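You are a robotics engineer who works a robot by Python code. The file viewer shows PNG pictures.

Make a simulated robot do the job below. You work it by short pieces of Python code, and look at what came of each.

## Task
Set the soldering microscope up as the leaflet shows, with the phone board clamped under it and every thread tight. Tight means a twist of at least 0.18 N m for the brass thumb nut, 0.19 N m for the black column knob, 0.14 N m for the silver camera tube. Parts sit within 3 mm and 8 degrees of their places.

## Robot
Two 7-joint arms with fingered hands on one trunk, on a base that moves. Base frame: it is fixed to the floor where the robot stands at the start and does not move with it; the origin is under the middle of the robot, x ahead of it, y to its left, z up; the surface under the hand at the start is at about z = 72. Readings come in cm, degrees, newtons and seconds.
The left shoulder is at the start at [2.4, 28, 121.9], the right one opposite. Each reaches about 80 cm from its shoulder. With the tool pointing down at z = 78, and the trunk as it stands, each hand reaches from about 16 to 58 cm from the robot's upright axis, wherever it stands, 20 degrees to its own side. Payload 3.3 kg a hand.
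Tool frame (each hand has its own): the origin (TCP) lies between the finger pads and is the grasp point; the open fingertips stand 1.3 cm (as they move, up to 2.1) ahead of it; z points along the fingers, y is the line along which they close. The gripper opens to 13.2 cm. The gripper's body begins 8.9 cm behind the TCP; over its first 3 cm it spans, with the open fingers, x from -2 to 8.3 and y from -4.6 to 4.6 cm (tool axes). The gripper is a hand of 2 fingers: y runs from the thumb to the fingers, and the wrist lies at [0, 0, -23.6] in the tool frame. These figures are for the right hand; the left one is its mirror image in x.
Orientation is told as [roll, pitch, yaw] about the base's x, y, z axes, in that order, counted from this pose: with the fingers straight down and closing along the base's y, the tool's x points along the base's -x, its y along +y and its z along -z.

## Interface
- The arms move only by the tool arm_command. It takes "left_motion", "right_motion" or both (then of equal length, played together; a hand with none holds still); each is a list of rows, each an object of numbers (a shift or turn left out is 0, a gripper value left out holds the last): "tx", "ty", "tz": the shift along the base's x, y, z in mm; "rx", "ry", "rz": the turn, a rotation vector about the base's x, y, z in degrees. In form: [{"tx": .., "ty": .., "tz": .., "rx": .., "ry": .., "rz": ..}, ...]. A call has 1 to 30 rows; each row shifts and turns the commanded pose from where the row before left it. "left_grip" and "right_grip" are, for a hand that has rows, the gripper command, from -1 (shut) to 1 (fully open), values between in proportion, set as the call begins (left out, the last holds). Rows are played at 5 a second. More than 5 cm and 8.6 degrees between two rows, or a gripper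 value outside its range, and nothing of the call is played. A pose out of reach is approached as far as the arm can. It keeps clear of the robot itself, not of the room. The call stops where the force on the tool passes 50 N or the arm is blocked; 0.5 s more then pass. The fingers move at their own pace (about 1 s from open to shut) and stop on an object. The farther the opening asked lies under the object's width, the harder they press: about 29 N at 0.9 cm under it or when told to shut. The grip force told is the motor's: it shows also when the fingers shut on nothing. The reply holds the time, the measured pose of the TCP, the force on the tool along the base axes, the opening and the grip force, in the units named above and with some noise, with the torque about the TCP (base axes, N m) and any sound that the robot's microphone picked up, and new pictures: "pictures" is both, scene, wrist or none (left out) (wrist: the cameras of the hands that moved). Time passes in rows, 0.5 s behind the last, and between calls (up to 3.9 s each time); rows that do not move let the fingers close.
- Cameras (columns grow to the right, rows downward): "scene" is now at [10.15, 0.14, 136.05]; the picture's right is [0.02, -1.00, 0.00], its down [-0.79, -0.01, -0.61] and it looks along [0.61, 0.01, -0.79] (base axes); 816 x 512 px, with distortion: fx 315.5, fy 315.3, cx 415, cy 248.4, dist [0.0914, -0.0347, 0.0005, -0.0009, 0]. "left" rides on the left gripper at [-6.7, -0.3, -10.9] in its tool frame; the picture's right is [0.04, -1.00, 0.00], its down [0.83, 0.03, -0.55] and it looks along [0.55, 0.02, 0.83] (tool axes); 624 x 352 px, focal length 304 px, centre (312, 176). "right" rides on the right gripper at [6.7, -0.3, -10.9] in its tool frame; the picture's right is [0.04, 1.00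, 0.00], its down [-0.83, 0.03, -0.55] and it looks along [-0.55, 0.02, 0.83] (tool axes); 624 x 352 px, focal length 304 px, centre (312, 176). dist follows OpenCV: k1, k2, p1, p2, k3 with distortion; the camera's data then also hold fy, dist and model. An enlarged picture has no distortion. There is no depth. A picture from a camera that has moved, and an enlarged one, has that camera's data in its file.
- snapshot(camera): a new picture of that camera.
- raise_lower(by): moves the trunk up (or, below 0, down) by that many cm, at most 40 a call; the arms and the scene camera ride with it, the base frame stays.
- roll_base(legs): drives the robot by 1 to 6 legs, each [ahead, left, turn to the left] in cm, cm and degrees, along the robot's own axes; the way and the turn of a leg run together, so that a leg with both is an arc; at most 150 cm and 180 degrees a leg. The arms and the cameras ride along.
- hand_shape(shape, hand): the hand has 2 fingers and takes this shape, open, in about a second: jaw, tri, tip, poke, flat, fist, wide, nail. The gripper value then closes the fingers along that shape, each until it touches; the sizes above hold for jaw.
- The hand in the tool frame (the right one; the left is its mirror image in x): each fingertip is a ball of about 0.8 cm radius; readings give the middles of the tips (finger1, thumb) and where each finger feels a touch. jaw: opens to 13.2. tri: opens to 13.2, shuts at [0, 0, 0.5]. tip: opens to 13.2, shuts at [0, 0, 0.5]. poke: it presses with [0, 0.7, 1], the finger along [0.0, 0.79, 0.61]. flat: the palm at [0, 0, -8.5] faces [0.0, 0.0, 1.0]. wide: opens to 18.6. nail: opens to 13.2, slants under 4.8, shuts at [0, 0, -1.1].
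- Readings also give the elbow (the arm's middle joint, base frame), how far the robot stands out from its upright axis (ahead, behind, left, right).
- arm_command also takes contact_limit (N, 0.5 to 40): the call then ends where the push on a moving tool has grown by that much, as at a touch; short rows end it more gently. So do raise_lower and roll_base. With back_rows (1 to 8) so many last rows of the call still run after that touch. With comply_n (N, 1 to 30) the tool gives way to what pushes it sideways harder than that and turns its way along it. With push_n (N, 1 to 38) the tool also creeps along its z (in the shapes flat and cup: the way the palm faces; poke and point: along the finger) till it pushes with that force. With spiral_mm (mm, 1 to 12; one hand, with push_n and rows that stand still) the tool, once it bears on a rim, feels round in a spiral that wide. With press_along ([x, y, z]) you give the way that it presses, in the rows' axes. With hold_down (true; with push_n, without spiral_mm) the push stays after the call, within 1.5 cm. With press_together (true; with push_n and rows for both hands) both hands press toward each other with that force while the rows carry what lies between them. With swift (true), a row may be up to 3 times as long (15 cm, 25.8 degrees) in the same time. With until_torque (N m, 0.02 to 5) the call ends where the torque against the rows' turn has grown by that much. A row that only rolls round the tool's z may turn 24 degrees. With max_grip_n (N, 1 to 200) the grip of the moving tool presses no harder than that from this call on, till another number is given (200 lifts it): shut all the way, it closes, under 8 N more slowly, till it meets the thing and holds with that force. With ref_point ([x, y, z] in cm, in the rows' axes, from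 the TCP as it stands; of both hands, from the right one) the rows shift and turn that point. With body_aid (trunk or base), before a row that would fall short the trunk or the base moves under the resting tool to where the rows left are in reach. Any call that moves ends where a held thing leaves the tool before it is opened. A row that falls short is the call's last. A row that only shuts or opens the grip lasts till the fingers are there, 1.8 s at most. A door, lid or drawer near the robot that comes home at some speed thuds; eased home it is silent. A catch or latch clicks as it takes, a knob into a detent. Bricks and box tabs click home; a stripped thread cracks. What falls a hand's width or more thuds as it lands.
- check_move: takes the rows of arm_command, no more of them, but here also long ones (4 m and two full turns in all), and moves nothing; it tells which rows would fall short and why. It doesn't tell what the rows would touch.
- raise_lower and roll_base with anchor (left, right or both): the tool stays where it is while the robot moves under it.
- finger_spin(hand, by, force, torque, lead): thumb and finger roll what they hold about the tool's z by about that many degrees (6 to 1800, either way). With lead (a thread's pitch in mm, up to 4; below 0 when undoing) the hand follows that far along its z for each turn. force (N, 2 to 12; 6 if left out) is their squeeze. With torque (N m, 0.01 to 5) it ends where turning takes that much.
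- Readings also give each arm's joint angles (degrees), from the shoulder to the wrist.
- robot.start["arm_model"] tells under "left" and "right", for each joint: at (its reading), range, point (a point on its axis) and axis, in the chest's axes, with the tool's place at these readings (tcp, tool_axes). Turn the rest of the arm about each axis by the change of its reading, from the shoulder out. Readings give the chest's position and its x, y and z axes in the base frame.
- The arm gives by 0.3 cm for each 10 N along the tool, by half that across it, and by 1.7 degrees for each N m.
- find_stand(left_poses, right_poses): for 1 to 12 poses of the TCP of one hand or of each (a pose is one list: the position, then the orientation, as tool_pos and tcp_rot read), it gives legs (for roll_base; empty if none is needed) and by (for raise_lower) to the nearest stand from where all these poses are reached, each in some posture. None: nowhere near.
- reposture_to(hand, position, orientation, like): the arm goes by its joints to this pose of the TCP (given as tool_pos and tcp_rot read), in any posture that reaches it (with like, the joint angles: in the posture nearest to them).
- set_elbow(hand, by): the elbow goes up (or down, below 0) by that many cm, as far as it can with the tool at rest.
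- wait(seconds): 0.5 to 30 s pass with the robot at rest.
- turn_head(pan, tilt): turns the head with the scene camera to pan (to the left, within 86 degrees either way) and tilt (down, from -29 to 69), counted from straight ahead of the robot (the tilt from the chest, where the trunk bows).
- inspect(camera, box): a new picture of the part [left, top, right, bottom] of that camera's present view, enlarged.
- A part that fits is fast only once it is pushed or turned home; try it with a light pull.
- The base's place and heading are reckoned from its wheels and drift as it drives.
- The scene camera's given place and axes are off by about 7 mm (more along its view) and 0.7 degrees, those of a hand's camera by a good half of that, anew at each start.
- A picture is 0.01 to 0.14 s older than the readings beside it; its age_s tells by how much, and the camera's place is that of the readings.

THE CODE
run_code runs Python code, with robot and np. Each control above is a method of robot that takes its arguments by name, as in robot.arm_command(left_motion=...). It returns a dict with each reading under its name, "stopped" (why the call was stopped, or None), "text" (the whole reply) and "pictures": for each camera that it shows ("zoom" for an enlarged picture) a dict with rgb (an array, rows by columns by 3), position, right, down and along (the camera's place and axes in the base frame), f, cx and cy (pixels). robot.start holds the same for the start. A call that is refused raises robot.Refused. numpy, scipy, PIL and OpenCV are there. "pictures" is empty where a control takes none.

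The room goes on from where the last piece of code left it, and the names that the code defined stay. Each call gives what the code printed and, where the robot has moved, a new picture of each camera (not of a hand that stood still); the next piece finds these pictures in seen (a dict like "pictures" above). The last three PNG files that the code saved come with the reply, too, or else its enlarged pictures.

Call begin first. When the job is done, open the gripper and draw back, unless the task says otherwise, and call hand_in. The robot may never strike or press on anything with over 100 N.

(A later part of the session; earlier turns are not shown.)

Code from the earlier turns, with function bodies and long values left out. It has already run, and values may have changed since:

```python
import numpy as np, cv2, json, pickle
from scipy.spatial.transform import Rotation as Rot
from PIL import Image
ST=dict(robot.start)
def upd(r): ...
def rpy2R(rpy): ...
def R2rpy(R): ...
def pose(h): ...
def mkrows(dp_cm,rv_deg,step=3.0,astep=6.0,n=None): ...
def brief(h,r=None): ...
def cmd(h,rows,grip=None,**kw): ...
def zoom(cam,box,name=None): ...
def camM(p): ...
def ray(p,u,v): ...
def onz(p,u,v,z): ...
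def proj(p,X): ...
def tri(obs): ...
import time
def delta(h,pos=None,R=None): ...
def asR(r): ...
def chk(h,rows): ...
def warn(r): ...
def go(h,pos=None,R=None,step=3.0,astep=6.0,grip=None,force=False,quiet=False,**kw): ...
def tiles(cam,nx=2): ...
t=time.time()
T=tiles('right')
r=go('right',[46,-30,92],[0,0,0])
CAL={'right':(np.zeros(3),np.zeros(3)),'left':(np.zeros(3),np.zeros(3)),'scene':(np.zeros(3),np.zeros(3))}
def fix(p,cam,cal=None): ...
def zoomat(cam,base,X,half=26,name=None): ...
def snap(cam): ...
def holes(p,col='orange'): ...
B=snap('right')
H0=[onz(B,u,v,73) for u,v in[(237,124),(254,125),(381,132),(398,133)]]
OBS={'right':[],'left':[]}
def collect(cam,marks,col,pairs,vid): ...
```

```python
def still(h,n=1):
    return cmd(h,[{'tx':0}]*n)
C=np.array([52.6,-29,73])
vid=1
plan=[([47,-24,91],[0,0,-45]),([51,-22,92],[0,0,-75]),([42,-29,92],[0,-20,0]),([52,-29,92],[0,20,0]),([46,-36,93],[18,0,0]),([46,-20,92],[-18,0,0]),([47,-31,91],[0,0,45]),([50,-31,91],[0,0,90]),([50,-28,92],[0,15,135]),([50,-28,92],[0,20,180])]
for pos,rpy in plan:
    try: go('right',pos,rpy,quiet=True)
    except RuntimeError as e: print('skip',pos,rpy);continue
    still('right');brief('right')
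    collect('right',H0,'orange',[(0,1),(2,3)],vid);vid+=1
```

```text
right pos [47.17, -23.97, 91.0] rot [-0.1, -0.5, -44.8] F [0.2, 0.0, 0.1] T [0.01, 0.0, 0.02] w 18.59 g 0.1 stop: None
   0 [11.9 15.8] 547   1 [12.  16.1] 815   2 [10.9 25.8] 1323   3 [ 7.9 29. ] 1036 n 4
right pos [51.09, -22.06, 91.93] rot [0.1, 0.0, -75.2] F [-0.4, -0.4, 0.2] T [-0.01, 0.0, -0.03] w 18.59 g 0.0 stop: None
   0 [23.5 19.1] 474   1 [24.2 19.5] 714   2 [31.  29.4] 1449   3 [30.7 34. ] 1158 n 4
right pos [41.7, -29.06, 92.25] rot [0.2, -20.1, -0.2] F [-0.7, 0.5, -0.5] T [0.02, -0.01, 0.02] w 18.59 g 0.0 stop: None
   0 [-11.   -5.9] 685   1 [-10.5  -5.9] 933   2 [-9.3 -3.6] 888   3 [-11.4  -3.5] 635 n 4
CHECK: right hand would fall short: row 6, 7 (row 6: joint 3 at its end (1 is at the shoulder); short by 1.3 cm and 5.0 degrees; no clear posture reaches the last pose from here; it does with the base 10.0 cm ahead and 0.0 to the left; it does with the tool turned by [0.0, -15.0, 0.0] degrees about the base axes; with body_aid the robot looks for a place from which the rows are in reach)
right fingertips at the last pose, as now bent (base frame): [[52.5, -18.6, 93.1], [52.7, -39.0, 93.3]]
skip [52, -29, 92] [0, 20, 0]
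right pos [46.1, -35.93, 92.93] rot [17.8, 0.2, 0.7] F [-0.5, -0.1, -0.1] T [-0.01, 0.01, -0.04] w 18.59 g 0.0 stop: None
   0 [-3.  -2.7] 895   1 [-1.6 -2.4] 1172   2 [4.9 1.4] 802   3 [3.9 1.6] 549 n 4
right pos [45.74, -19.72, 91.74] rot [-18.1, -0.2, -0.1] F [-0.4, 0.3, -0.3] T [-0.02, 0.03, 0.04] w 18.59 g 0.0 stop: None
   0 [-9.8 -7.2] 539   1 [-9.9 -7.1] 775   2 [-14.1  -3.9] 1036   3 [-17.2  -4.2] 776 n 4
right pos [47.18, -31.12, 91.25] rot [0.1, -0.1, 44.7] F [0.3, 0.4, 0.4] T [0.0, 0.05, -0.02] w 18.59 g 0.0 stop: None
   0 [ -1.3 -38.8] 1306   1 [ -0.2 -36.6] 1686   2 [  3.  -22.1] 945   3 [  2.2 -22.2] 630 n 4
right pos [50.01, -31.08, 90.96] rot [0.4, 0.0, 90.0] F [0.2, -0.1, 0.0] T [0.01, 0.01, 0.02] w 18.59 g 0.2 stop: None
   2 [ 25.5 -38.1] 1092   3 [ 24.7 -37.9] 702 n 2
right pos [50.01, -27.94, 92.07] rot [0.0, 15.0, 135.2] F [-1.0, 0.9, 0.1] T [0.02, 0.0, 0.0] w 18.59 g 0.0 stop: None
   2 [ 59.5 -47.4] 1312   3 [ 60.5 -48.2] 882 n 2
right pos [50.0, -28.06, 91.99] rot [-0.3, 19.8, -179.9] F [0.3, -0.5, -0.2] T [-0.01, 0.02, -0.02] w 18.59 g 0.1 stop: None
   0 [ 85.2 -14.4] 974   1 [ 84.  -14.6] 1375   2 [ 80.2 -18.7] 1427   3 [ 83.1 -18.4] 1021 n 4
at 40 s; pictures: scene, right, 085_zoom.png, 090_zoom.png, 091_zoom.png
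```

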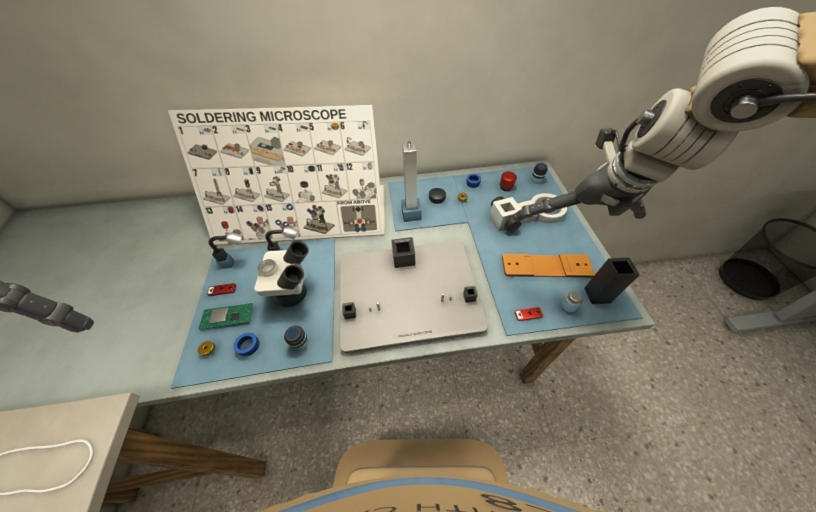

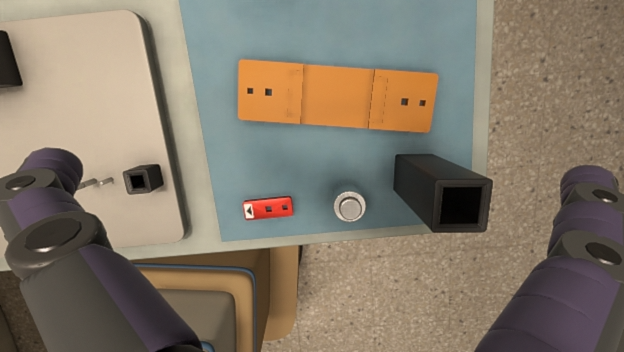

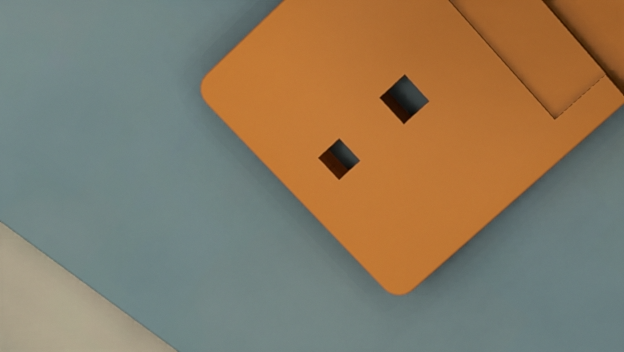

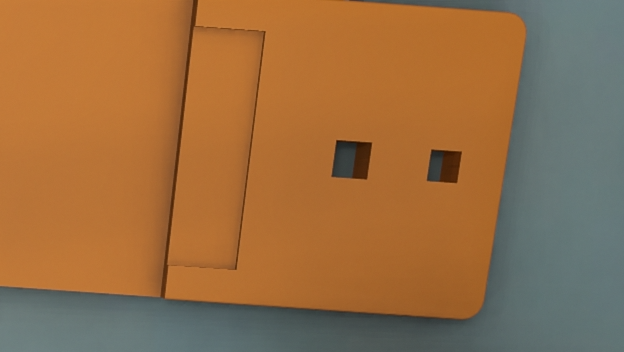

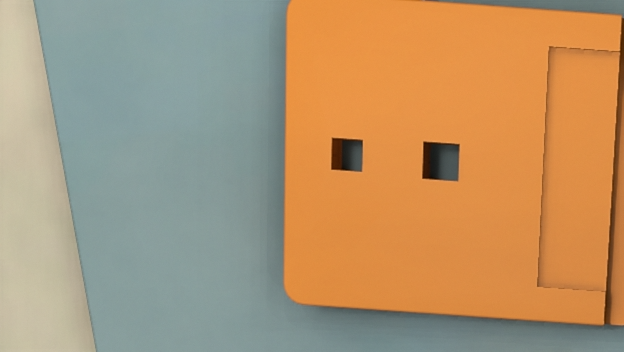

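```python
from scipy.optimize import least_squares
def calib(cam,init,verbose=True,fitf=False):
    keys=sorted({o[1] for o in OBS[cam]})
    x0=np.r_[np.zeros(6),np.ravel([init[k] for k in keys]),0]
    def res(x):
        out=[]
        for vid,k,raw,u,v in OBS[cam]:
            q=fix(raw,cam,(x[:3],x[3:6]));X=x[6+3*keys.index(k):9+3*keys.index(k)]
            if fitf: q['f']=q['f']*(1+x[-1])
            d=np.linalg.norm(X-q['position'])
            out+=list((proj(q,X)[0]-[u,v])/q['f']*d*10)
        return np.r_[out,x[:3]*0.3/0.5,x[3:6]*0.3/0.5,x[-1]*1e-3]
    s=least_squares(res,x0,loss='soft_l1',f_scale=0.5)
    e=s.fun[:-7].reshape(-1,2)
    cov=np.linalg.pinv(s.jac.T@s.jac)*np.mean(e**2)
    print('t',s.x[:3].round(3),'w',s.x[3:6].round(3),'rms mm',np.sqrt(np.mean(e**2)).round(3),'sd',np.sqrt(np.diag(cov))[:6].round(3),'df',s.x[-1])
    if verbose:
        for v in sorted({o[0] for o in OBS[cam]}): print(v,np.round([ee for o,ee in zip(OBS[cam],e) if o[0]==v],2).ravel())
    return (s.x[:3],s.x[3:6]),{k:s.x[6+3*i:9+3*i] for i,k in enumerate(keys)}
cal,P=calib('right',{('orange',i):H0[i] for i in range(4)})
print(P)
_=calib('right',{('orange',i):H0[i] for i in range(4)},False,True)
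```

```text
t [-0.87 -0.1   0.68] w [ 0.36  0.02 -1.32] rms mm 0.611 sd [0.2  0.2  0.24 0.36 0.38 0.38] df 0.0
0 [-0.53 -0.6  -0.47 -0.64 -0.29 -0.99 -0.33 -1.1 ]
1 [-0.18  0.44 -0.16  0.54  0.11  0.83  0.16  0.86]
2 [0.16 0.61 0.17 0.84 0.25 2.44 0.23 2.68]
3 [0.57 0.02 0.6  0.   0.3  0.22 0.13 0.22]
4 [ 0.76  0.11  0.63  0.05  0.11 -0.22 -0.02 -0.26]
5 [ 0.25 -0.22  0.33 -0.19  0.3  -0.11  0.21 -0.14]
6 [-0.21 -0.6  -0.15 -0.49  0.13 -0.28  0.13 -0.3 ]
7 [-0.33 -0.42 -0.3  -0.24]
8 [-0.44  0.78 -0.58  1.  ]
9 [-0.7  -0.29 -0.42 -0.29 -0.11  0.13 -0.35  0.16]
{('orange', 0): array([ 52.29, -38.19,  73.25]), ('orange', 1): array([ 52.38, -36.44,  73.25]), ('orange', 2): array([ 52.98, -23.21,  73.42]), ('orange', 3): array([ 53.05, -21.46,  73.46])}
t [-0.86 -0.08  0.48] w [ 0.31  0.03 -1.31] rms mm 0.616 sd [0.2  0.21 0.64 0.39 0.38 0.38] df 0.006464365548427295
at 40 s; pictures: none, as the robot has not moved
```

```python
L=[]
for i in range(8):
    r=cmd('right',[{'tx':0}],pictures='wrist')
    p=r['pictures']['right']
    q=fix(zoom('right',[200,56,320,124]),'right')
    hs=sorted(holes(q))
    print(r['right_tool_pos'],r['right_tcp_rot'],p['position'],np.round(p['along'],4).tolist(),q['position'],np.round(hs[0][:2],1),r['right_joint angles'],r['chest position'])
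```

```text
[50.0, -28.06, 91.99] [-0.3, 19.8, -179.9] [ 52.46 -27.79 104.46] [-0.2374, -0.0205, -0.9712] [ 52.46 -27.79 104.46] [262.2 180.3] [110.9, 33.2, -125.2, 97.2, -54.6, -4.3, -117.4] [0.92, 0.11, 121.8]
[50.0, -28.06, 91.98] [-0.3, 19.8, -179.9] [ 52.46 -27.79 104.46] [-0.2375, -0.0204, -0.9712] [ 52.46 -27.79 104.46] [262.1 180.1] [110.9, 33.2, -125.2, 97.2, -54.6, -4.3, -117.4] [0.92, 0.11, 121.8]
[50.0, -28.06, 91.98] [-0.3, 19.8, -179.9] [ 52.46 -27.79 104.46] [-0.2375, -0.0204, -0.9712] [ 52.46 -27.79 104.46] [262.1 180.1] [110.9, 33.2, -125.2, 97.2, -54.6, -4.3, -117.4] [0.92, 0.11, 121.8]
[50.0, -28.06, 91.98] [-0.3, 19.8, -179.9] [ 52.46 -27.79 104.46] [-0.2375, -0.0205, -0.9712] [ 52.46 -27.79 104.46] [262. 180.] [110.9, 33.2, -125.2, 97.2, -54.6, -4.3, -117.4] [0.92, 0.11, 121.8]
[50.0, -28.06, 91.98] [-0.3, 19.8, -179.9] [ 52.46 -27.79 104.46] [-0.2375, -0.0204, -0.9712] [ 52.46 -27.79 104.46] [262. 180.] [110.9, 33.2, -125.2, 97.2, -54.6, -4.3, -117.4] [0.92, 0.11, 121.8]
[50.0, -28.06, 91.98] [-0.3, 19.8, -179.9] [ 52.46 -27.79 104.46] [-0.2375, -0.0204, -0.9712] [ 52.46 -27.79 104.46] [262.1 180.1] [110.9, 33.2, -125.2, 97.2, -54.6, -4.3, -117.4] [0.92, 0.11, 121.8]
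[50.0, -28.06, 91.98] [-0.3, 19.8, -179.9] [ 52.46 -27.79 104.46] [-0.2375, -0.0204, -0.9712] [ 52.46 -27.79 104.46] [262.1 180.1] [110.9, 33.2, -125.2, 97.2, -54.6, -4.3, -117.4] [0.92, 0.11, 121.8]
[50.0, -28.06, 91.98] [-0.3, 19.8, -179.9] [ 52.46 -27.79 104.46] [-0.2375, -0.0204, -0.9712] [ 52.46 -27.79 104.46] [262.1 180.1] [110.9, 33.2, -125.2, 97.2, -54.6, -4.3, -117.4] [0.92, 0.11, 121.8]
at 42 s; pictures: scene, 104_zoom.png, 106_zoom.png, 108_zoom.png
```

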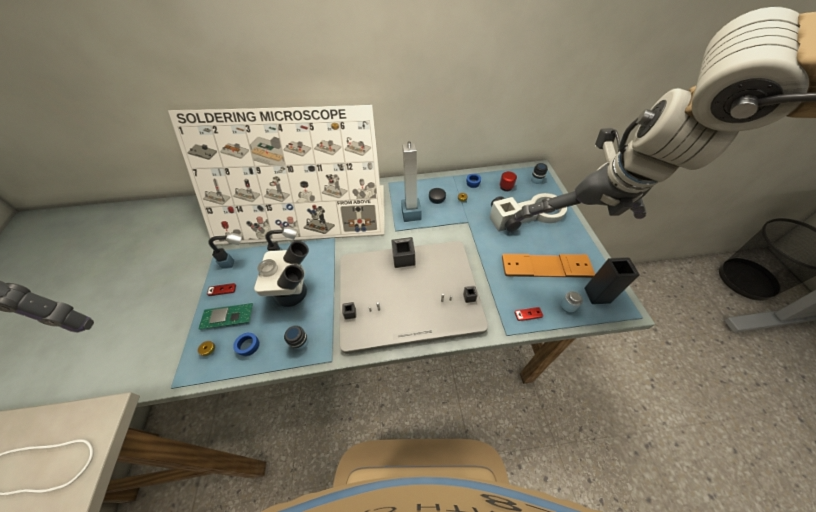

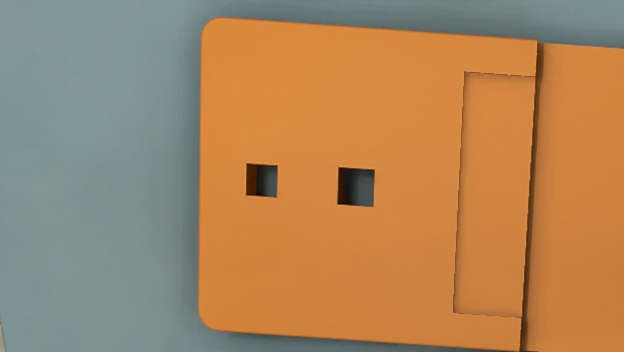

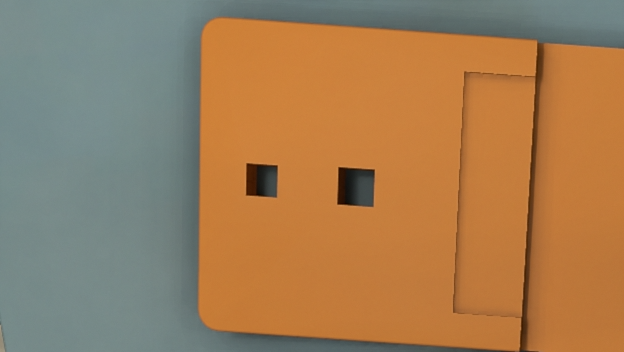

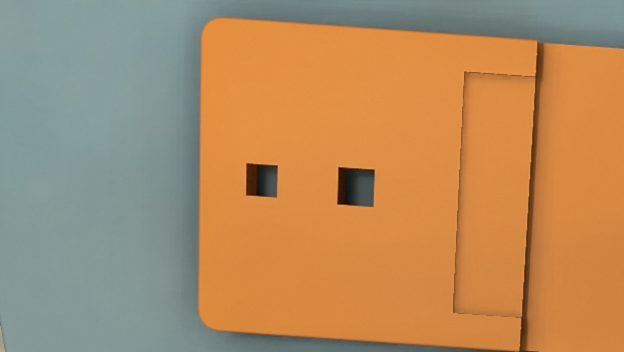

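```python
go('right',[42,-14,92],[0,0,90])
go('right',[42,-10,92],[0,0,0])
FT={}
ims=[]
for sh in['jaw','tip','nail']:
    r=upd(robot.hand_shape(shape=sh,hand='right'))
    for g in[-0.5,-1]:
        r=cmd('right',[{'tx':0}]*6,g)
        p=fix(zoom('right',[200,90,424,216]),'right');p['tool']=pose('right')
        FT[sh,g]=(p,r['right_fingertips'],r['right_gripper_width'])
        print(sh,g,r['right_fingertips'],r['right_gripper_width'],r['right_grasp_force'])
        im=p['rgb'].copy();P0,Rt=p['tool']
        for c,col in[(None,(255,0,0)),(cal,(0,255,0))]:
            q=fix(p['raw'],'right',c)
            for t in r['right_fingertips']:
                X=P0+Rt@np.array(t);u,v=proj(q,X)[0];rad=0.8*q['f']/np.linalg.norm(X-q['position'])
                cv2.circle(im,(int(u),int(v)),int(rad),col,1)
        ims.append(im)
Image.fromarray(np.vstack([np.hstack(ims[i:i+2]) for i in(0,2,4)])).save('a.png')
```

```text
right pos [42.23, -13.84, 91.84] rot [-0.2, 0.3, 90.0] F [0.3, 0.4, 0.1] T [-0.03, 0.01, 0.02] w 18.59 g 0.0 stop: None
right pos [41.94, -10.15, 92.09] rot [0.0, -0.1, -0.5] F [-0.8, 0.3, 0.2] T [0.0, 0.05, 0.0] w 18.59 g 0.0 stop: None
jaw -0.5 [[0.03, 2.39, 0.57], [-0.03, -2.5, 0.49]] 3.31 0.1
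jaw -1 [[0.0, 0.61, 0.51], [0.0, -0.46, 0.42]] 0.0 29.0
tip -0.5 [[0.05, 2.42, 0.48], [0.1, -2.51, 0.52]] 3.22 0.1
tip -1 [[0.0, 0.6, 0.3], [-0.04, -0.36, 0.27]] 0.0 28.8
nail -0.5 [[0.04, 2.39, -1.07], [-0.06, -2.64, -1.12]] 3.31 0.2
nail -1 [[0.05, 0.28, -1.19], [0.06, -0.59, -1.14]] 0.01 28.9
at 69 s; pictures: scene, right, a.png
```

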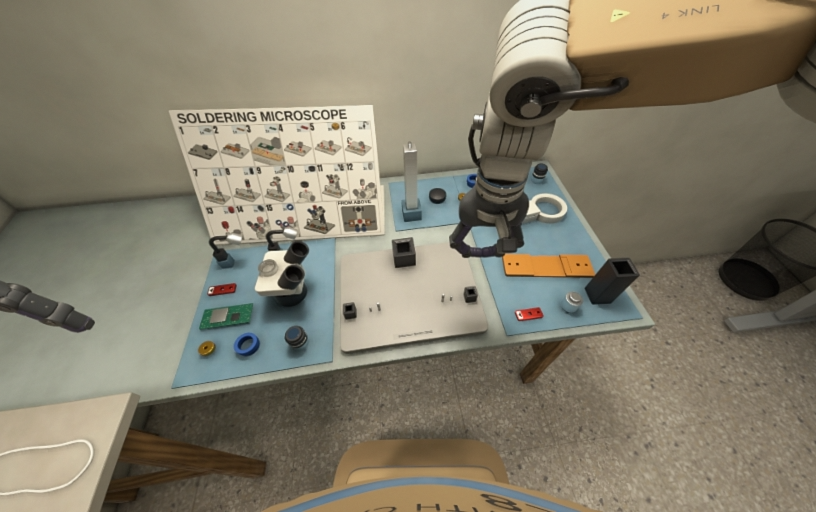

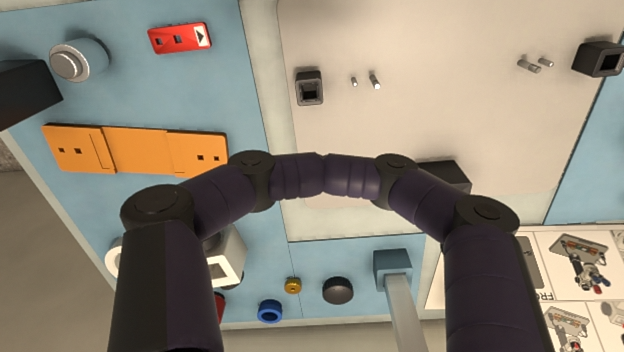

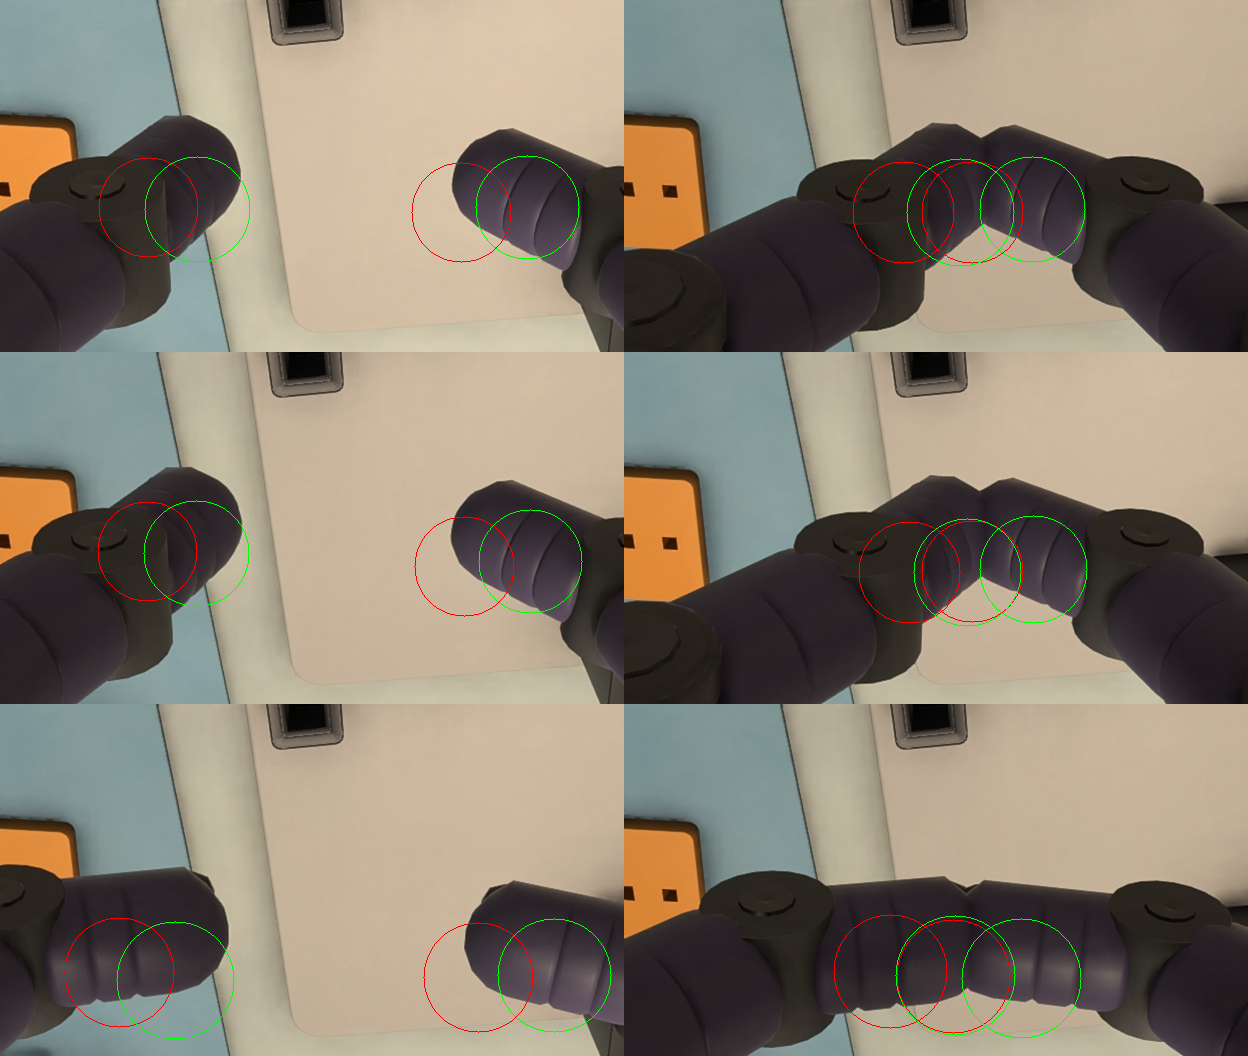

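```python
AM=robot.start['arm_model']
def fk(h,q,chestp,chestA,dq=None):
    m=AM[h];q=np.array(q,float)-np.array(m['at'])
    if dq is not None: q=q+dq
    R=np.eye(3);t=np.zeros(3);ax=[];pt=[]
    for i in range(7):
        a=np.array(m['axis'][i]);a/=np.linalg.norm(a);p=np.array(m['point'][i])
        ax.append(R@a);pt.append(R@p+t)
        Ri=Rot.from_rotvec(a*q[i],degrees=True).as_matrix()
        t=t+R@(p-Ri@p);R=R@Ri
    A=np.array(chestA).T;c=np.array(chestp)
    return c+A@(R@np.array(m['tcp'])+t),A@R@np.array(m['tool_axes']).T,np.array(ax)@A.T,np.array(pt)@A.T+c
def kin(h): return (list(ST[h+'_joint angles']),list(ST['chest position']),list(ST['chest axes']))
for h in('right','left'):
    p,R,_,_=fk(h,*kin(h));print(h,p,R2rpy(R),ST[h+'_tool_pos'],ST[h+'_tcp_rot'])
print(AM['right']['tcp'],robot.start['right_tool_pos'],fk('right',robot.start['right_joint angles'],robot.start['chest position'],robot.start['chest axes'])[0])
r=upd(robot.hand_shape(shape='wide',hand='right'))
B=snap('right')
```

```text
right [ 41.46 -10.19  92.3 ] [ 0.06 -0.26 -0.34] [41.93, -10.14, 92.09] [0.1, -0.1, -0.3]
left [ 24.96  41.31 105.1 ] [-0.07 -0.06  0.03] [25.28, 41.29, 104.96] [0.0, 0.1, 0.0]
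[36.29, -17.18, -18.28] [37.14, -17.2, 102.49] [ 36.68 -17.12 102.76]
at 70 s; pictures: scene, right
```

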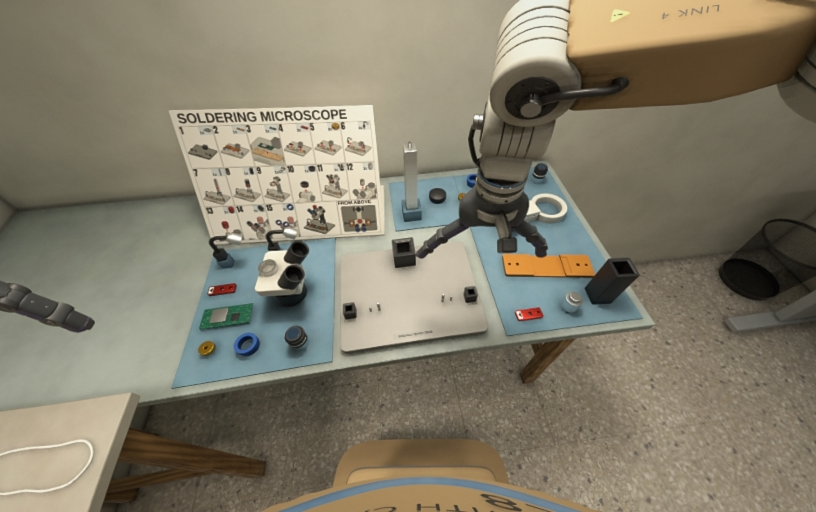

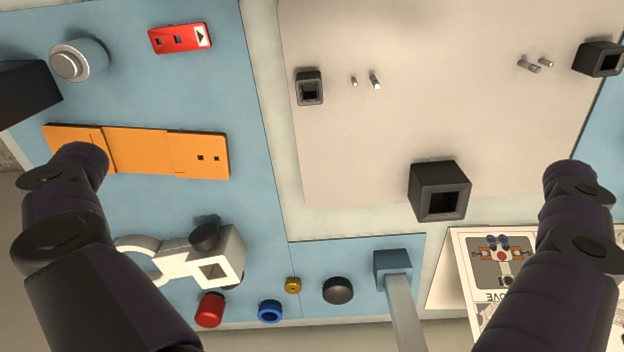

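```python
CAL['right']=(np.array([-0.6,0.3,0.3]),np.array([0.3,0.,-1.]))
_zoomat=zoomat
def zoomat(cam,base,X,half=26,name=None):
    p=_zoomat(cam,base,X,half,name)
    if p is not None and cam!='scene': p['kin']=kin(cam)
    return p
def ortho(p,X,half,res=0.01,yaw=0,ex=None,ey=None):
    # top view: image right = -y, image up = +x (turned by yaw)
    n=int(round(half/res));a=np.radians(yaw)
    if ex is None: ex=np.array([np.sin(a),-np.cos(a),0]);ey=np.array([-np.cos(a),-np.sin(a),0])
    g=np.arange(-n,n+1)*res;U,V=np.meshgrid(g,g)
    Pw=np.array(X)+U.reshape(-1,1)*ex+V.reshape(-1,1)*ey
    uv=proj(p,Pw).astype(np.float32).reshape(2*n+1,2*n+1,2)
    return cv2.remap(p['rgb'],uv[...,0],uv[...,1],cv2.INTER_LINEAR)
LM={}
def addlm(name,p,X,half): LM[name]=dict(X=np.array(X,float),half=half,T=ortho(p,X,half))
def gray(im): return cv2.GaussianBlur(cv2.cvtColor(im,cv2.COLOR_RGB2GRAY).astype(np.float32),(0,0),1.5)
def track(name,p,margin=1.2):
    L=LM[name];I=ortho(p,L['X'],L['half']+margin)
    m=cv2.matchTemplate(gray(I),gray(L['T']),cv2.TM_CCOEFF_NORMED)
    _,sc,_,(i,j)=cv2.minMaxLoc(m);c=(m.shape[0]-1)/2
    X=L['X']+np.array([-(j-c),-(i-c),0])*0.01
    return X,sc
B=snap('right')
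p1=zoomat('right',B,onz(B,200,36,72.7),30);addlm('triR',p1,onz(p1,*proj(p1,onz(B,199,36,72.7))[0],72.7),0.9)
go('right',[33,-2,90],[0,0,0]);B=snap('right')
Image.fromarray(LM['triR']['T']).save('a.png')
```

```text
right pos [32.98, -1.96, 89.96] rot [-0.2, -0.1, 0.1] F [-0.1, -0.9, -0.3] T [-0.01, -0.01, -0.01] w 18.51 g 0.0 stop: None
at 71 s; pictures: scene, right, a.png
```

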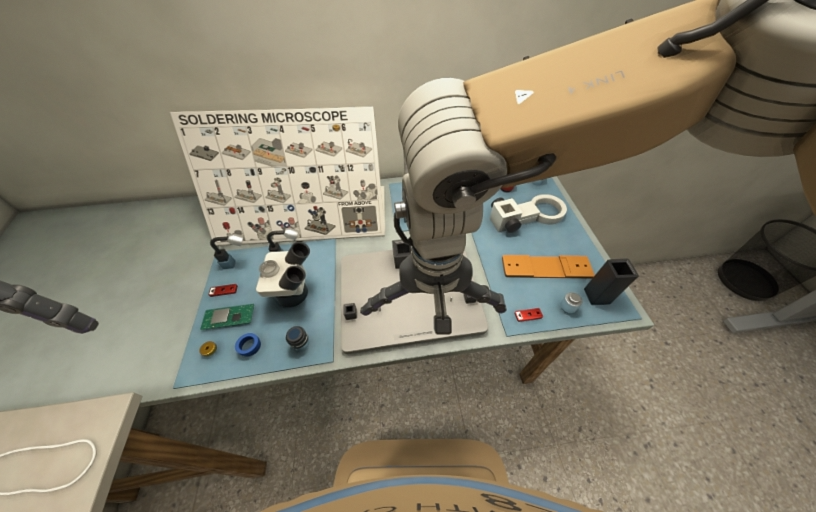

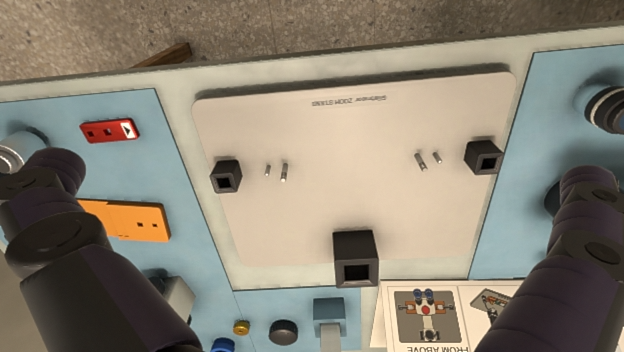

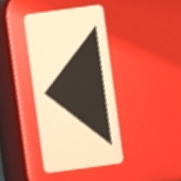

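```python
p1=zoomat('right',B,onz(B,350,101,73.3),30)
addlm('lab1',p1,onz(B,378,98,73.3),0.9);addlm('lab2',p1,onz(B,322,103,73.3),0.9)
OBS={'right':[],'left':[]}
H0=[np.array(x) for x in([52.3,-38.1,73.1],[52.4,-36.3,73.1],[52.9,-23.0,73.1],[53.0,-21.2,73.1])]
def rec(cam,vid,key,p,u,v):
    raw={kk:vv for kk,vv in p['raw'].items() if kk!='rgb'}
    OBS[cam].append(dict(vid=vid,key=key,raw=raw,u=u,v=v,kin=p.get('kin'),tool=p['tool']))
import itertools
def collect(cam,vid,groups,orange=True):
    B=snap(cam);msg=''
    if orange:
      for pr in[(0,1),(2,3)]:
        p=zoomat(cam,B,np.mean([H0[i] for i in pr],0),half=34)
        if p is None: continue
        try: hs=holes(p)
        except Exception: continue
        if len(hs)<2: continue
        pj=proj(p,[H0[i] for i in pr])
        best=min(itertools.permutations(range(len(hs)),2),key=lambda s:sum(np.sum((np.array(hs[k][:2])-pj[j])**2) for j,k in enumerate(s)))
        for j,k in enumerate(best):
            if np.linalg.norm(np.array(hs[k][:2])-pj[j])<70: rec(cam,vid,'o%d'%pr[j],p,*hs[k][:2]);msg+=' o%d'%pr[j]
    for name in groups:
        p=zoomat(cam,B,LM[name]['X'],half=34)
        if p is None: continue
        X,sc=track(name,p)
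        if sc>0.72: rec(cam,vid,name,p,*proj(p,X)[0]);msg+=' %s(%.2f)'%(name,sc)
    print(vid,ST[cam+'_tool_pos'],ST[cam+'_tcp_rot'],msg)
GR=['triR','lab1','lab2']
vid=0;collect('right',vid,GR)
plan=[([33,-8,82],[0,0,0]),([30,-6,88],[0,0,-45]),([38,-6,88],[0,0,-75]),([36,-12,90],[0,15,0]),([40,-14,90],[0,-20,0]),([38,-24,84],[0,0,0]),([40,-24,91],[-18,0,-30]),([44,-33,93],[18,0,0]),([50,-22,92],[0,0,-75]),([46,-24,86],[0,0,20]),([44,-31,92],[0,0,60]),([38,-26,90],[0,0,90]),([38,-12,86],[0,0,90]),([42,-10,88],[0,0,135]),([44,-6,88],[0,0,180]),([48,-20,90],[0,15,180]),([50,-28,92],[0,20,200])]
for pos,rpy in plan:
    vid+=1
    try: go('right',pos,rpy,quiet=True)
    except RuntimeError as e: print('skip',pos,rpy);continue
    still('right',2)
    collect('right',vid,GR)
Image.fromarray(np.hstack([LM[k]['T'] for k in LM])).save('a.png')
```

```text
0 [32.98, -1.96, 89.96] [-0.2, -0.1, 0.1]  o2 o3 triR(0.96) lab1(1.00) lab2(1.00)
1 [33.13, -8.1, 81.95] [0.4, -0.1, 0.3]  o2 o3 triR(0.96) lab1(0.98) lab2(0.99)
2 [29.9, -5.96, 88.04] [0.1, 0.2, -45.2]  o0 o1 o2 o3 triR(0.95) lab1(0.99) lab2(1.00)
3 [37.85, -5.96, 88.05] [-0.3, -0.1, -75.1]  o0 o1 o2 o3 triR(0.96)
4 [36.3, -11.94, 90.04] [0.1, 15.1, 0.1]  o2 o3 triR(0.99) lab1(0.98) lab2(0.98)
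5 [39.98, -14.05, 89.91] [-0.1, -20.2, 0.0]  o0 o1 o2 o3
6 [37.99, -23.92, 84.17] [0.1, 0.0, 0.0]  o0 o1 o2 o3 triR(0.90)
7 [39.86, -24.0, 90.88] [-18.1, 0.1, -30.2]  o0 o1 o2 o3 triR(0.96)
8 [43.99, -33.03, 93.15] [18.1, -0.2, -0.1]  o2 o3 triR(0.88)
9 [50.16, -21.83, 91.98] [0.2, 0.3, -74.9]  o0 o1 o2 o3 triR(0.93)
10 [45.9, -24.17, 86.01] [-0.5, 0.1, 20.2]  o0 o1 o2 o3 triR(0.88)
11 [44.1, -31.15, 92.04] [0.2, -0.1, 59.7]  o0 o1 o2 o3 triR(0.87) lab1(0.91) lab2(0.92)
12 [37.84, -25.96, 89.92] [0.1, 0.1, 90.3]  o2 o3 triR(0.90) lab1(0.93) lab2(0.97)
13 [38.23, -12.0, 86.05] [0.2, -0.2, 89.6]  lab1(0.97) lab2(0.97)
14 [41.81, -9.95, 88.01] [0.0, -0.1, 135.2]  lab1(0.96) lab2(0.97)
15 [44.07, -5.99, 88.09] [0.1, -0.3, -179.8]  triR(0.96) lab1(0.95) lab2(0.95)
16 [48.04, -20.01, 89.93] [-0.4, 15.1, 179.8]  o0 o1 o2 o3 triR(0.90) lab2(0.96)
17 [49.8, -28.01, 91.99] [0.0, 20.2, -160.0]  o0 o1 o2 o3 triR(0.86)
at 116 s; pictures: scene, right, a.png
```

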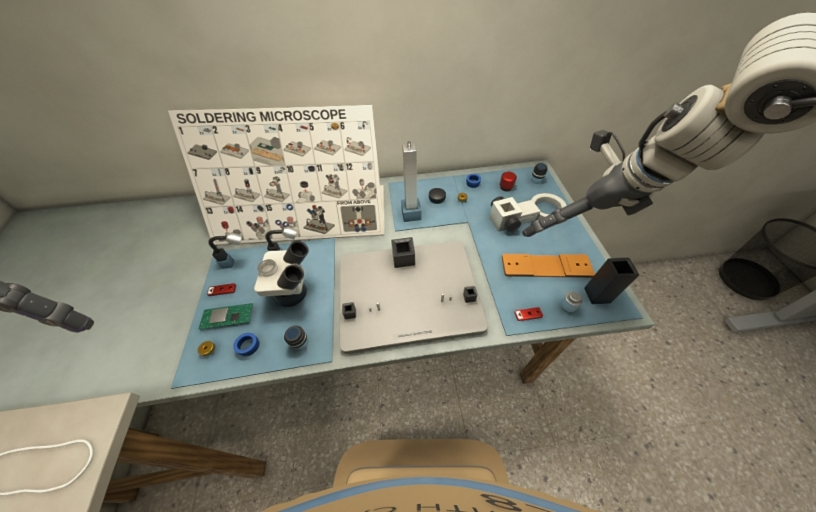

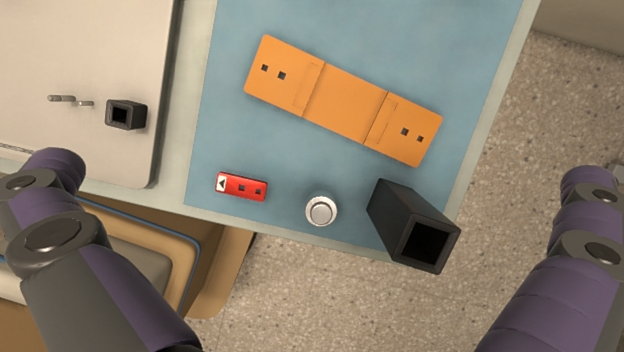

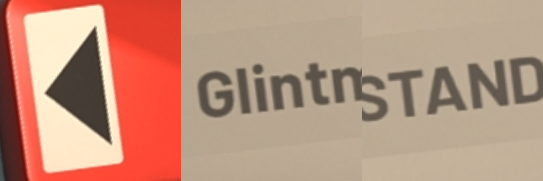

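```python
def corr(h,kn,dq):
    p0,R0_,_,_=fk(h,*kn);p1,R1,_,_=fk(h,*kn,dq=dq)
    D=R1@R0_.T
    return D,p1-D@p0
def applyD(q,D,t):
    q=dict(q);q['position']=D@q['position']+t
    for k in('right','down','along'): q[k]=D@q[k]
    return q
def calib2(cam,mode,verbose=False,fixed={},prior=0.5):
    O=OBS[cam];keys=sorted({o['key'] for o in O})
    init={**{'o%d'%i:H0[i] for i in range(4)},**{k:v['X'] for k,v in LM.items()}}
    x0=np.r_[np.zeros(13),np.ravel([init[k] for k in keys])]
    V={}
    for o in O:
        if o['vid'] not in V:
            p,R,ax,pt=fk(cam,*o['kin']);V[o['vid']]=(p,R,ax,pt,o['tool'])
    def res(x):
        out=[];DD={}
        for v,(p,R,ax,pt,tool) in V.items():
            dq=np.radians(x[6:13]) if 'j' in mode else np.zeros(7)
            w=dq@ax;t=-(dq[:,None]*np.cross(ax,pt)).sum(0)
            D=Rot.from_rotvec(w).as_matrix()
            t=(p+np.cross(w,p)+t)-D@p
            if 'f' in mode:
                U,_,Vt=np.linalg.svd(R);D0=U@Vt@tool[1].T;t0=p-D0@tool[0];t=D@t0+t;D=D@D0
            DD[v]=(D,t)
        for o in O:
            q=applyD(fix(o['raw'],cam,(x[:3],x[3:6])),*DD[o['vid']]);i=keys.index(o['key']);X=fixed.get(o['key'],x[13+3*i:16+3*i])
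            d=np.linalg.norm(X-q['position'])
            out+=list((proj(q,X)[0]-[o['u'],o['v']])/q['f']*d*10)
        return np.r_[out,x[:6]*0.2/0.5,x[6:13]*0.2/prior]
    s=least_squares(res,x0,loss='soft_l1',f_scale=0.5)
    e=s.fun[:-13].reshape(-1,2)
    cov=np.linalg.pinv(s.jac.T@s.jac)*np.mean(e**2)
    print(mode,'t',s.x[:3].round(2),'w',s.x[3:6].round(2),'dq',s.x[6:13].round(2),'rms mm',np.sqrt(np.mean(e**2)).round(3),'\n   sd',np.sqrt(np.diag(cov))[:13].round(2))
    if verbose:
        for v in V: print(v,np.round([ee for o,ee in zip(O,e) if o['vid']==v],1).ravel())
    PP={k:s.x[13+3*i:16+3*i] for i,k in enumerate(keys)};print('  ',PP)
    return s.x[:13],PP
for m in['c','j','f','fj']: x,PP=calib2('right',m,verbose=(m=='j'))
```

```text
c t [-0.41  0.15 -0.21] w [0.37 0.5  0.18] dq [ 0. -0.  0.  0.  0.  0.  0.] rms mm 0.617 
   sd [0.05 0.05 0.04 0.08 0.08 0.05 1.54 1.54 1.54 1.54 1.54 1.54 1.54]
   {'lab1': array([35.53,  3.68, 73.77]), 'lab2': array([36.24, -1.44, 73.8 ]), 'o0': array([ 52.57, -38.33,  73.52]), 'o1': array([ 52.63, -36.54,  73.5 ]), 'o2': array([ 53.  , -22.96,  73.44]), 'o3': array([ 53.05, -21.16,  73.43]), 'triR': array([ 40.29, -21.04,  73.09])}
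j t [-0.19  0.41 -0.37] w [ 0.15  1.71 -1.8 ] dq [-5.79  0.1   0.15  0.35 -0.23 -0.06 -2.15] rms mm 0.514 
   sd [0.15 0.08 0.06 0.09 0.71 1.09 1.08 0.14 0.09 0.11 0.09 0.05 1.31]
0 [-0.9 -0.2 -1.  -0.3 -1.   0.1 -1.4 -0.1 -1.4 -0.1]
1 [ 0.3 -0.5  0.2 -0.5  0.3 -0.2  0.4 -0.1  0.2 -0. ]
2 [-0.7  0.9 -0.7  0.9 -0.6  0.7 -0.5  0.6 -0.2  0.7 -0.2  0.8 -0.2  0.7]
3 [ 0.  -0.4  0.1 -0.4  0.3 -0.3  0.4 -0.3  0.5 -0.4]
4 [ 0.3 -0.1  0.2 -0.1  0.5 -0.2  0.7 -0.   0.5 -0.1]
5 [ 0.8 -0.2  0.7 -0.2  0.2 -0.1  0.1 -0.1]
6 [ 0.4  0.   0.4 -0.   0.2 -0.2  0.2 -0.2  0.2 -0.3]
7 [ 0.1 -0.1  0.1  0.  -0.1  0.4 -0.   0.5  0.2  0.2]
8 [0.3 1.2 0.2 1.2 0.2 1.3]
9 [-0.2  0.  -0.2  0.1 -0.2  0.3 -0.1  0.3 -0.3  0.1]
10 [-0.3 -0.1 -0.2 -0.1 -0.  -0.1  0.  -0.1  0.1 -0.7]
11 [-0.2  0.2 -0.1  0.2 -0.1 -0.3 -0.1 -0.3 -0.  -0.5 -0.  -1.7  0.1 -1.3]
12 [-0.3  0.4 -0.2  0.4 -0.   0.2  0.3 -0.5  0.3 -0.3]
13 [-0.2  1.1 -0.2  1.5]
14 [-1.4  0.8 -1.6  1.1]
15 [ 0.2 -0.8  0.  -0.2  0.1 -0.1]
16 [-0.  -0.2  0.  -0.3 -0.1 -0.5 -0.1 -0.5 -0.2 -0.3  0.1 -0.3]
17 [ 0.2  0.9  0.2  0.8 -0.1  0.6 -0.2  0.5  0.   0.9]
   {'lab1': array([30.54,  3.5 , 70.76]), 'lab2': array([31.24, -1.6 , 70.74]), 'o0': array([ 47.38, -38.32,  68.88]), 'o1': array([ 47.43, -36.53,  68.86]), 'o2': array([ 47.79, -23.02,  68.73]), 'o3': array([ 47.84, -21.23,  68.72]), 'triR': array([ 35.17, -21.11,  69.71])}
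f t [-0.45  0.21 -0.13] w [0.32 0.42 0.09] dq [-0. -0. -0. -0. -0.  0.  0.] rms mm 1.08 
   sd [0.11 0.11 0.1  0.16 0.18 0.13 2.7  2.7  2.7  2.7  2.7  2.7  2.7 ]
   {'lab1': array([35.3 ,  3.66, 73.96]), 'lab2': array([36.01, -1.46, 73.95]), 'o0': array([ 52.23, -38.33,  73.85]), 'o1': array([ 52.28, -36.55,  73.83]), 'o2': array([ 52.72, -23.  ,  73.73]), 'o3': array([ 52.78, -21.2 ,  73.72]), 'triR': array([ 40.03, -21.07,  73.32])}
fj t [-0.19  0.56 -0.33] w [-0.06  1.49 -1.36] dq [-6.99  0.36  0.03  0.32 -0.21 -0.06 -1.63] rms mm 1.026 
   sd [0.3  0.19 0.16 0.2  1.39 2.12 2.46 0.35 0.2  0.25 0.18 0.15 2.58]
   {'lab1': array([29.48,  3.33, 70.22]), 'lab2': array([30.16, -1.81, 70.19]), 'o0': array([ 46.01, -38.61,  68.21]), 'o1': array([ 46.07, -36.83,  68.18]), 'o2': array([ 46.53, -23.33,  68.03]), 'o3': array([ 46.59, -21.54,  68.01]), 'triR': array([ 33.97, -21.34,  69.22])}
at 116 s; pictures: none, as the robot has not moved
```

```python
x,PP=calib2('right','c')
CAL['right']=(x[:3],x[3:6])
for k in LM:
    print(k,LM[k]['X'],PP[k])
ims=[]
for (sh,g),(p,tips,w) in FT.items():
    im=p['rgb'].copy();P0,Rt=p['tool'];q=fix(p['raw'],'right')
    for t in tips:
        X=P0+Rt@np.array(t);u,v=proj(q,X)[0];rad=0.8*q['f']/np.linalg.norm(X-q['position'])
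        cv2.circle(im,(int(u),int(v)),int(rad),(0,255,0),1)
    ims.append(im)
B=snap('right');im=B['rgb'].copy();P0,Rt=B['tool']
for t in ST['right_fingertips']:
    X=P0+Rt@np.array(t);u,v=proj(B,X)[0];rad=0.8*B['f']/np.linalg.norm(X-B['position'])
    cv2.circle(im,(int(u),int(v)),int(rad),(0,255,0),1)
Image.fromarray(np.vstack([np.hstack([ims[0],ims[1]]),np.hstack([ims[4],im])])).save('a.png')
```

```text
c t [-0.41  0.15 -0.21] w [0.37 0.5  0.18] dq [ 0. -0.  0.  0.  0.  0.  0.] rms mm 0.617 
   sd [0.05 0.05 0.04 0.08 0.08 0.05 1.54 1.54 1.54 1.54 1.54 1.54 1.54]
   {'lab1': array([35.53,  3.68, 73.77]), 'lab2': array([36.24, -1.44, 73.8 ]), 'o0': array([ 52.57, -38.33,  73.52]), 'o1': array([ 52.63, -36.54,  73.5 ]), 'o2': array([ 53.  , -22.96,  73.44]), 'o3': array([ 53.05, -21.16,  73.43]), 'triR': array([ 40.29, -21.04,  73.09])}
triR [ 40.51 -20.75  72.7 ] [ 40.29 -21.04  73.09]
lab1 [36.06  4.09 73.3 ] [35.53  3.68 73.77]
lab2 [36.67 -1.07 73.3 ] [36.24 -1.44 73.8 ]
at 116 s; pictures: a.png
```

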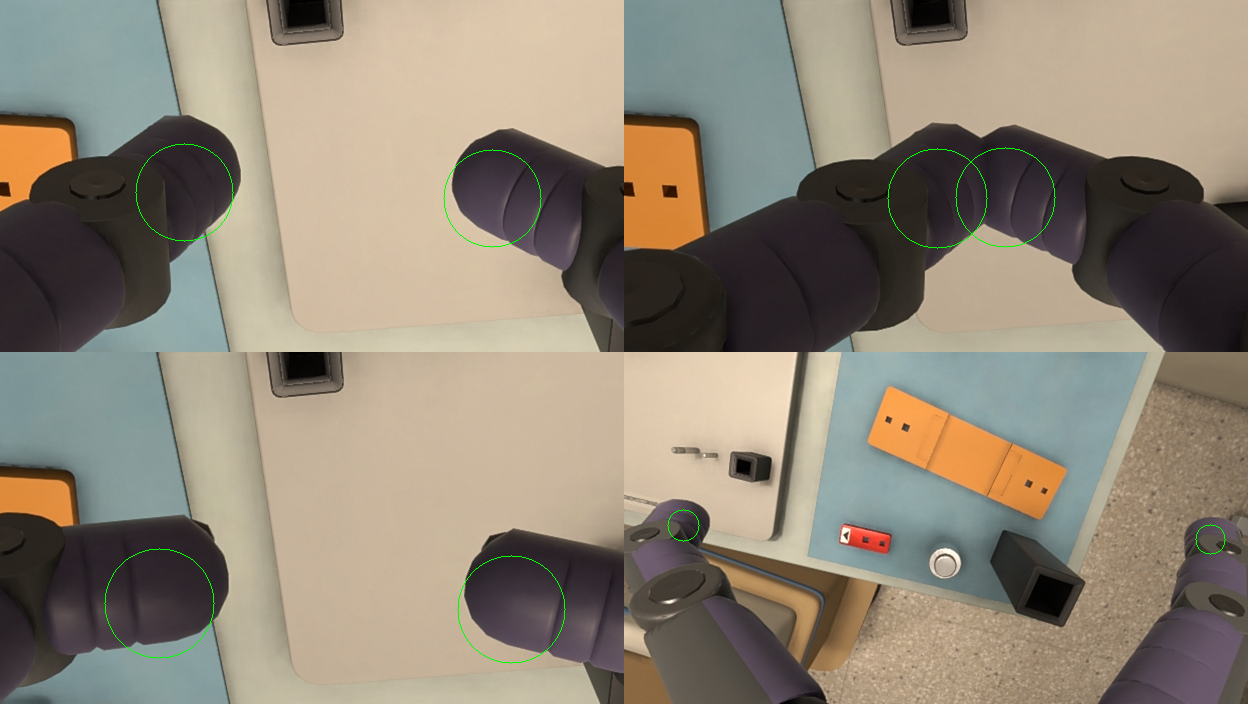

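```python
for k in LM: LM[k]['X']=PP[k].copy()
H0=[PP['o%d'%i] for i in range(4)]
go('right',[34,-38,100],[0,0,90])
upd(robot.hand_shape(shape='wide',hand='left'))
go('left',[34,36,100],[0,0,90])
go('left',[34,36,96],[0,0,180])
B=snap('left')
```

```text
right pos [34.11, -38.11, 100.01] rot [0.0, -0.2, 90.3] F [-0.2, 0.3, -0.9] T [-0.01, 0.03, -0.01] w 18.51 g 0.0 stop: None
left pos [34.15, 36.09, 99.66] rot [0.0, -0.2, 90.0] F [0.5, -1.1, 0.6] T [0.01, -0.03, 0.02] w 18.58 g 0.0 stop: None
left pos [33.95, 35.78, 95.95] rot [-0.1, 0.3, 179.8] F [-0.8, 0.2, -0.2] T [0.02, -0.01, -0.01] w 18.58 g 0.1 stop: None
at 128 s; pictures: scene, right, left
```

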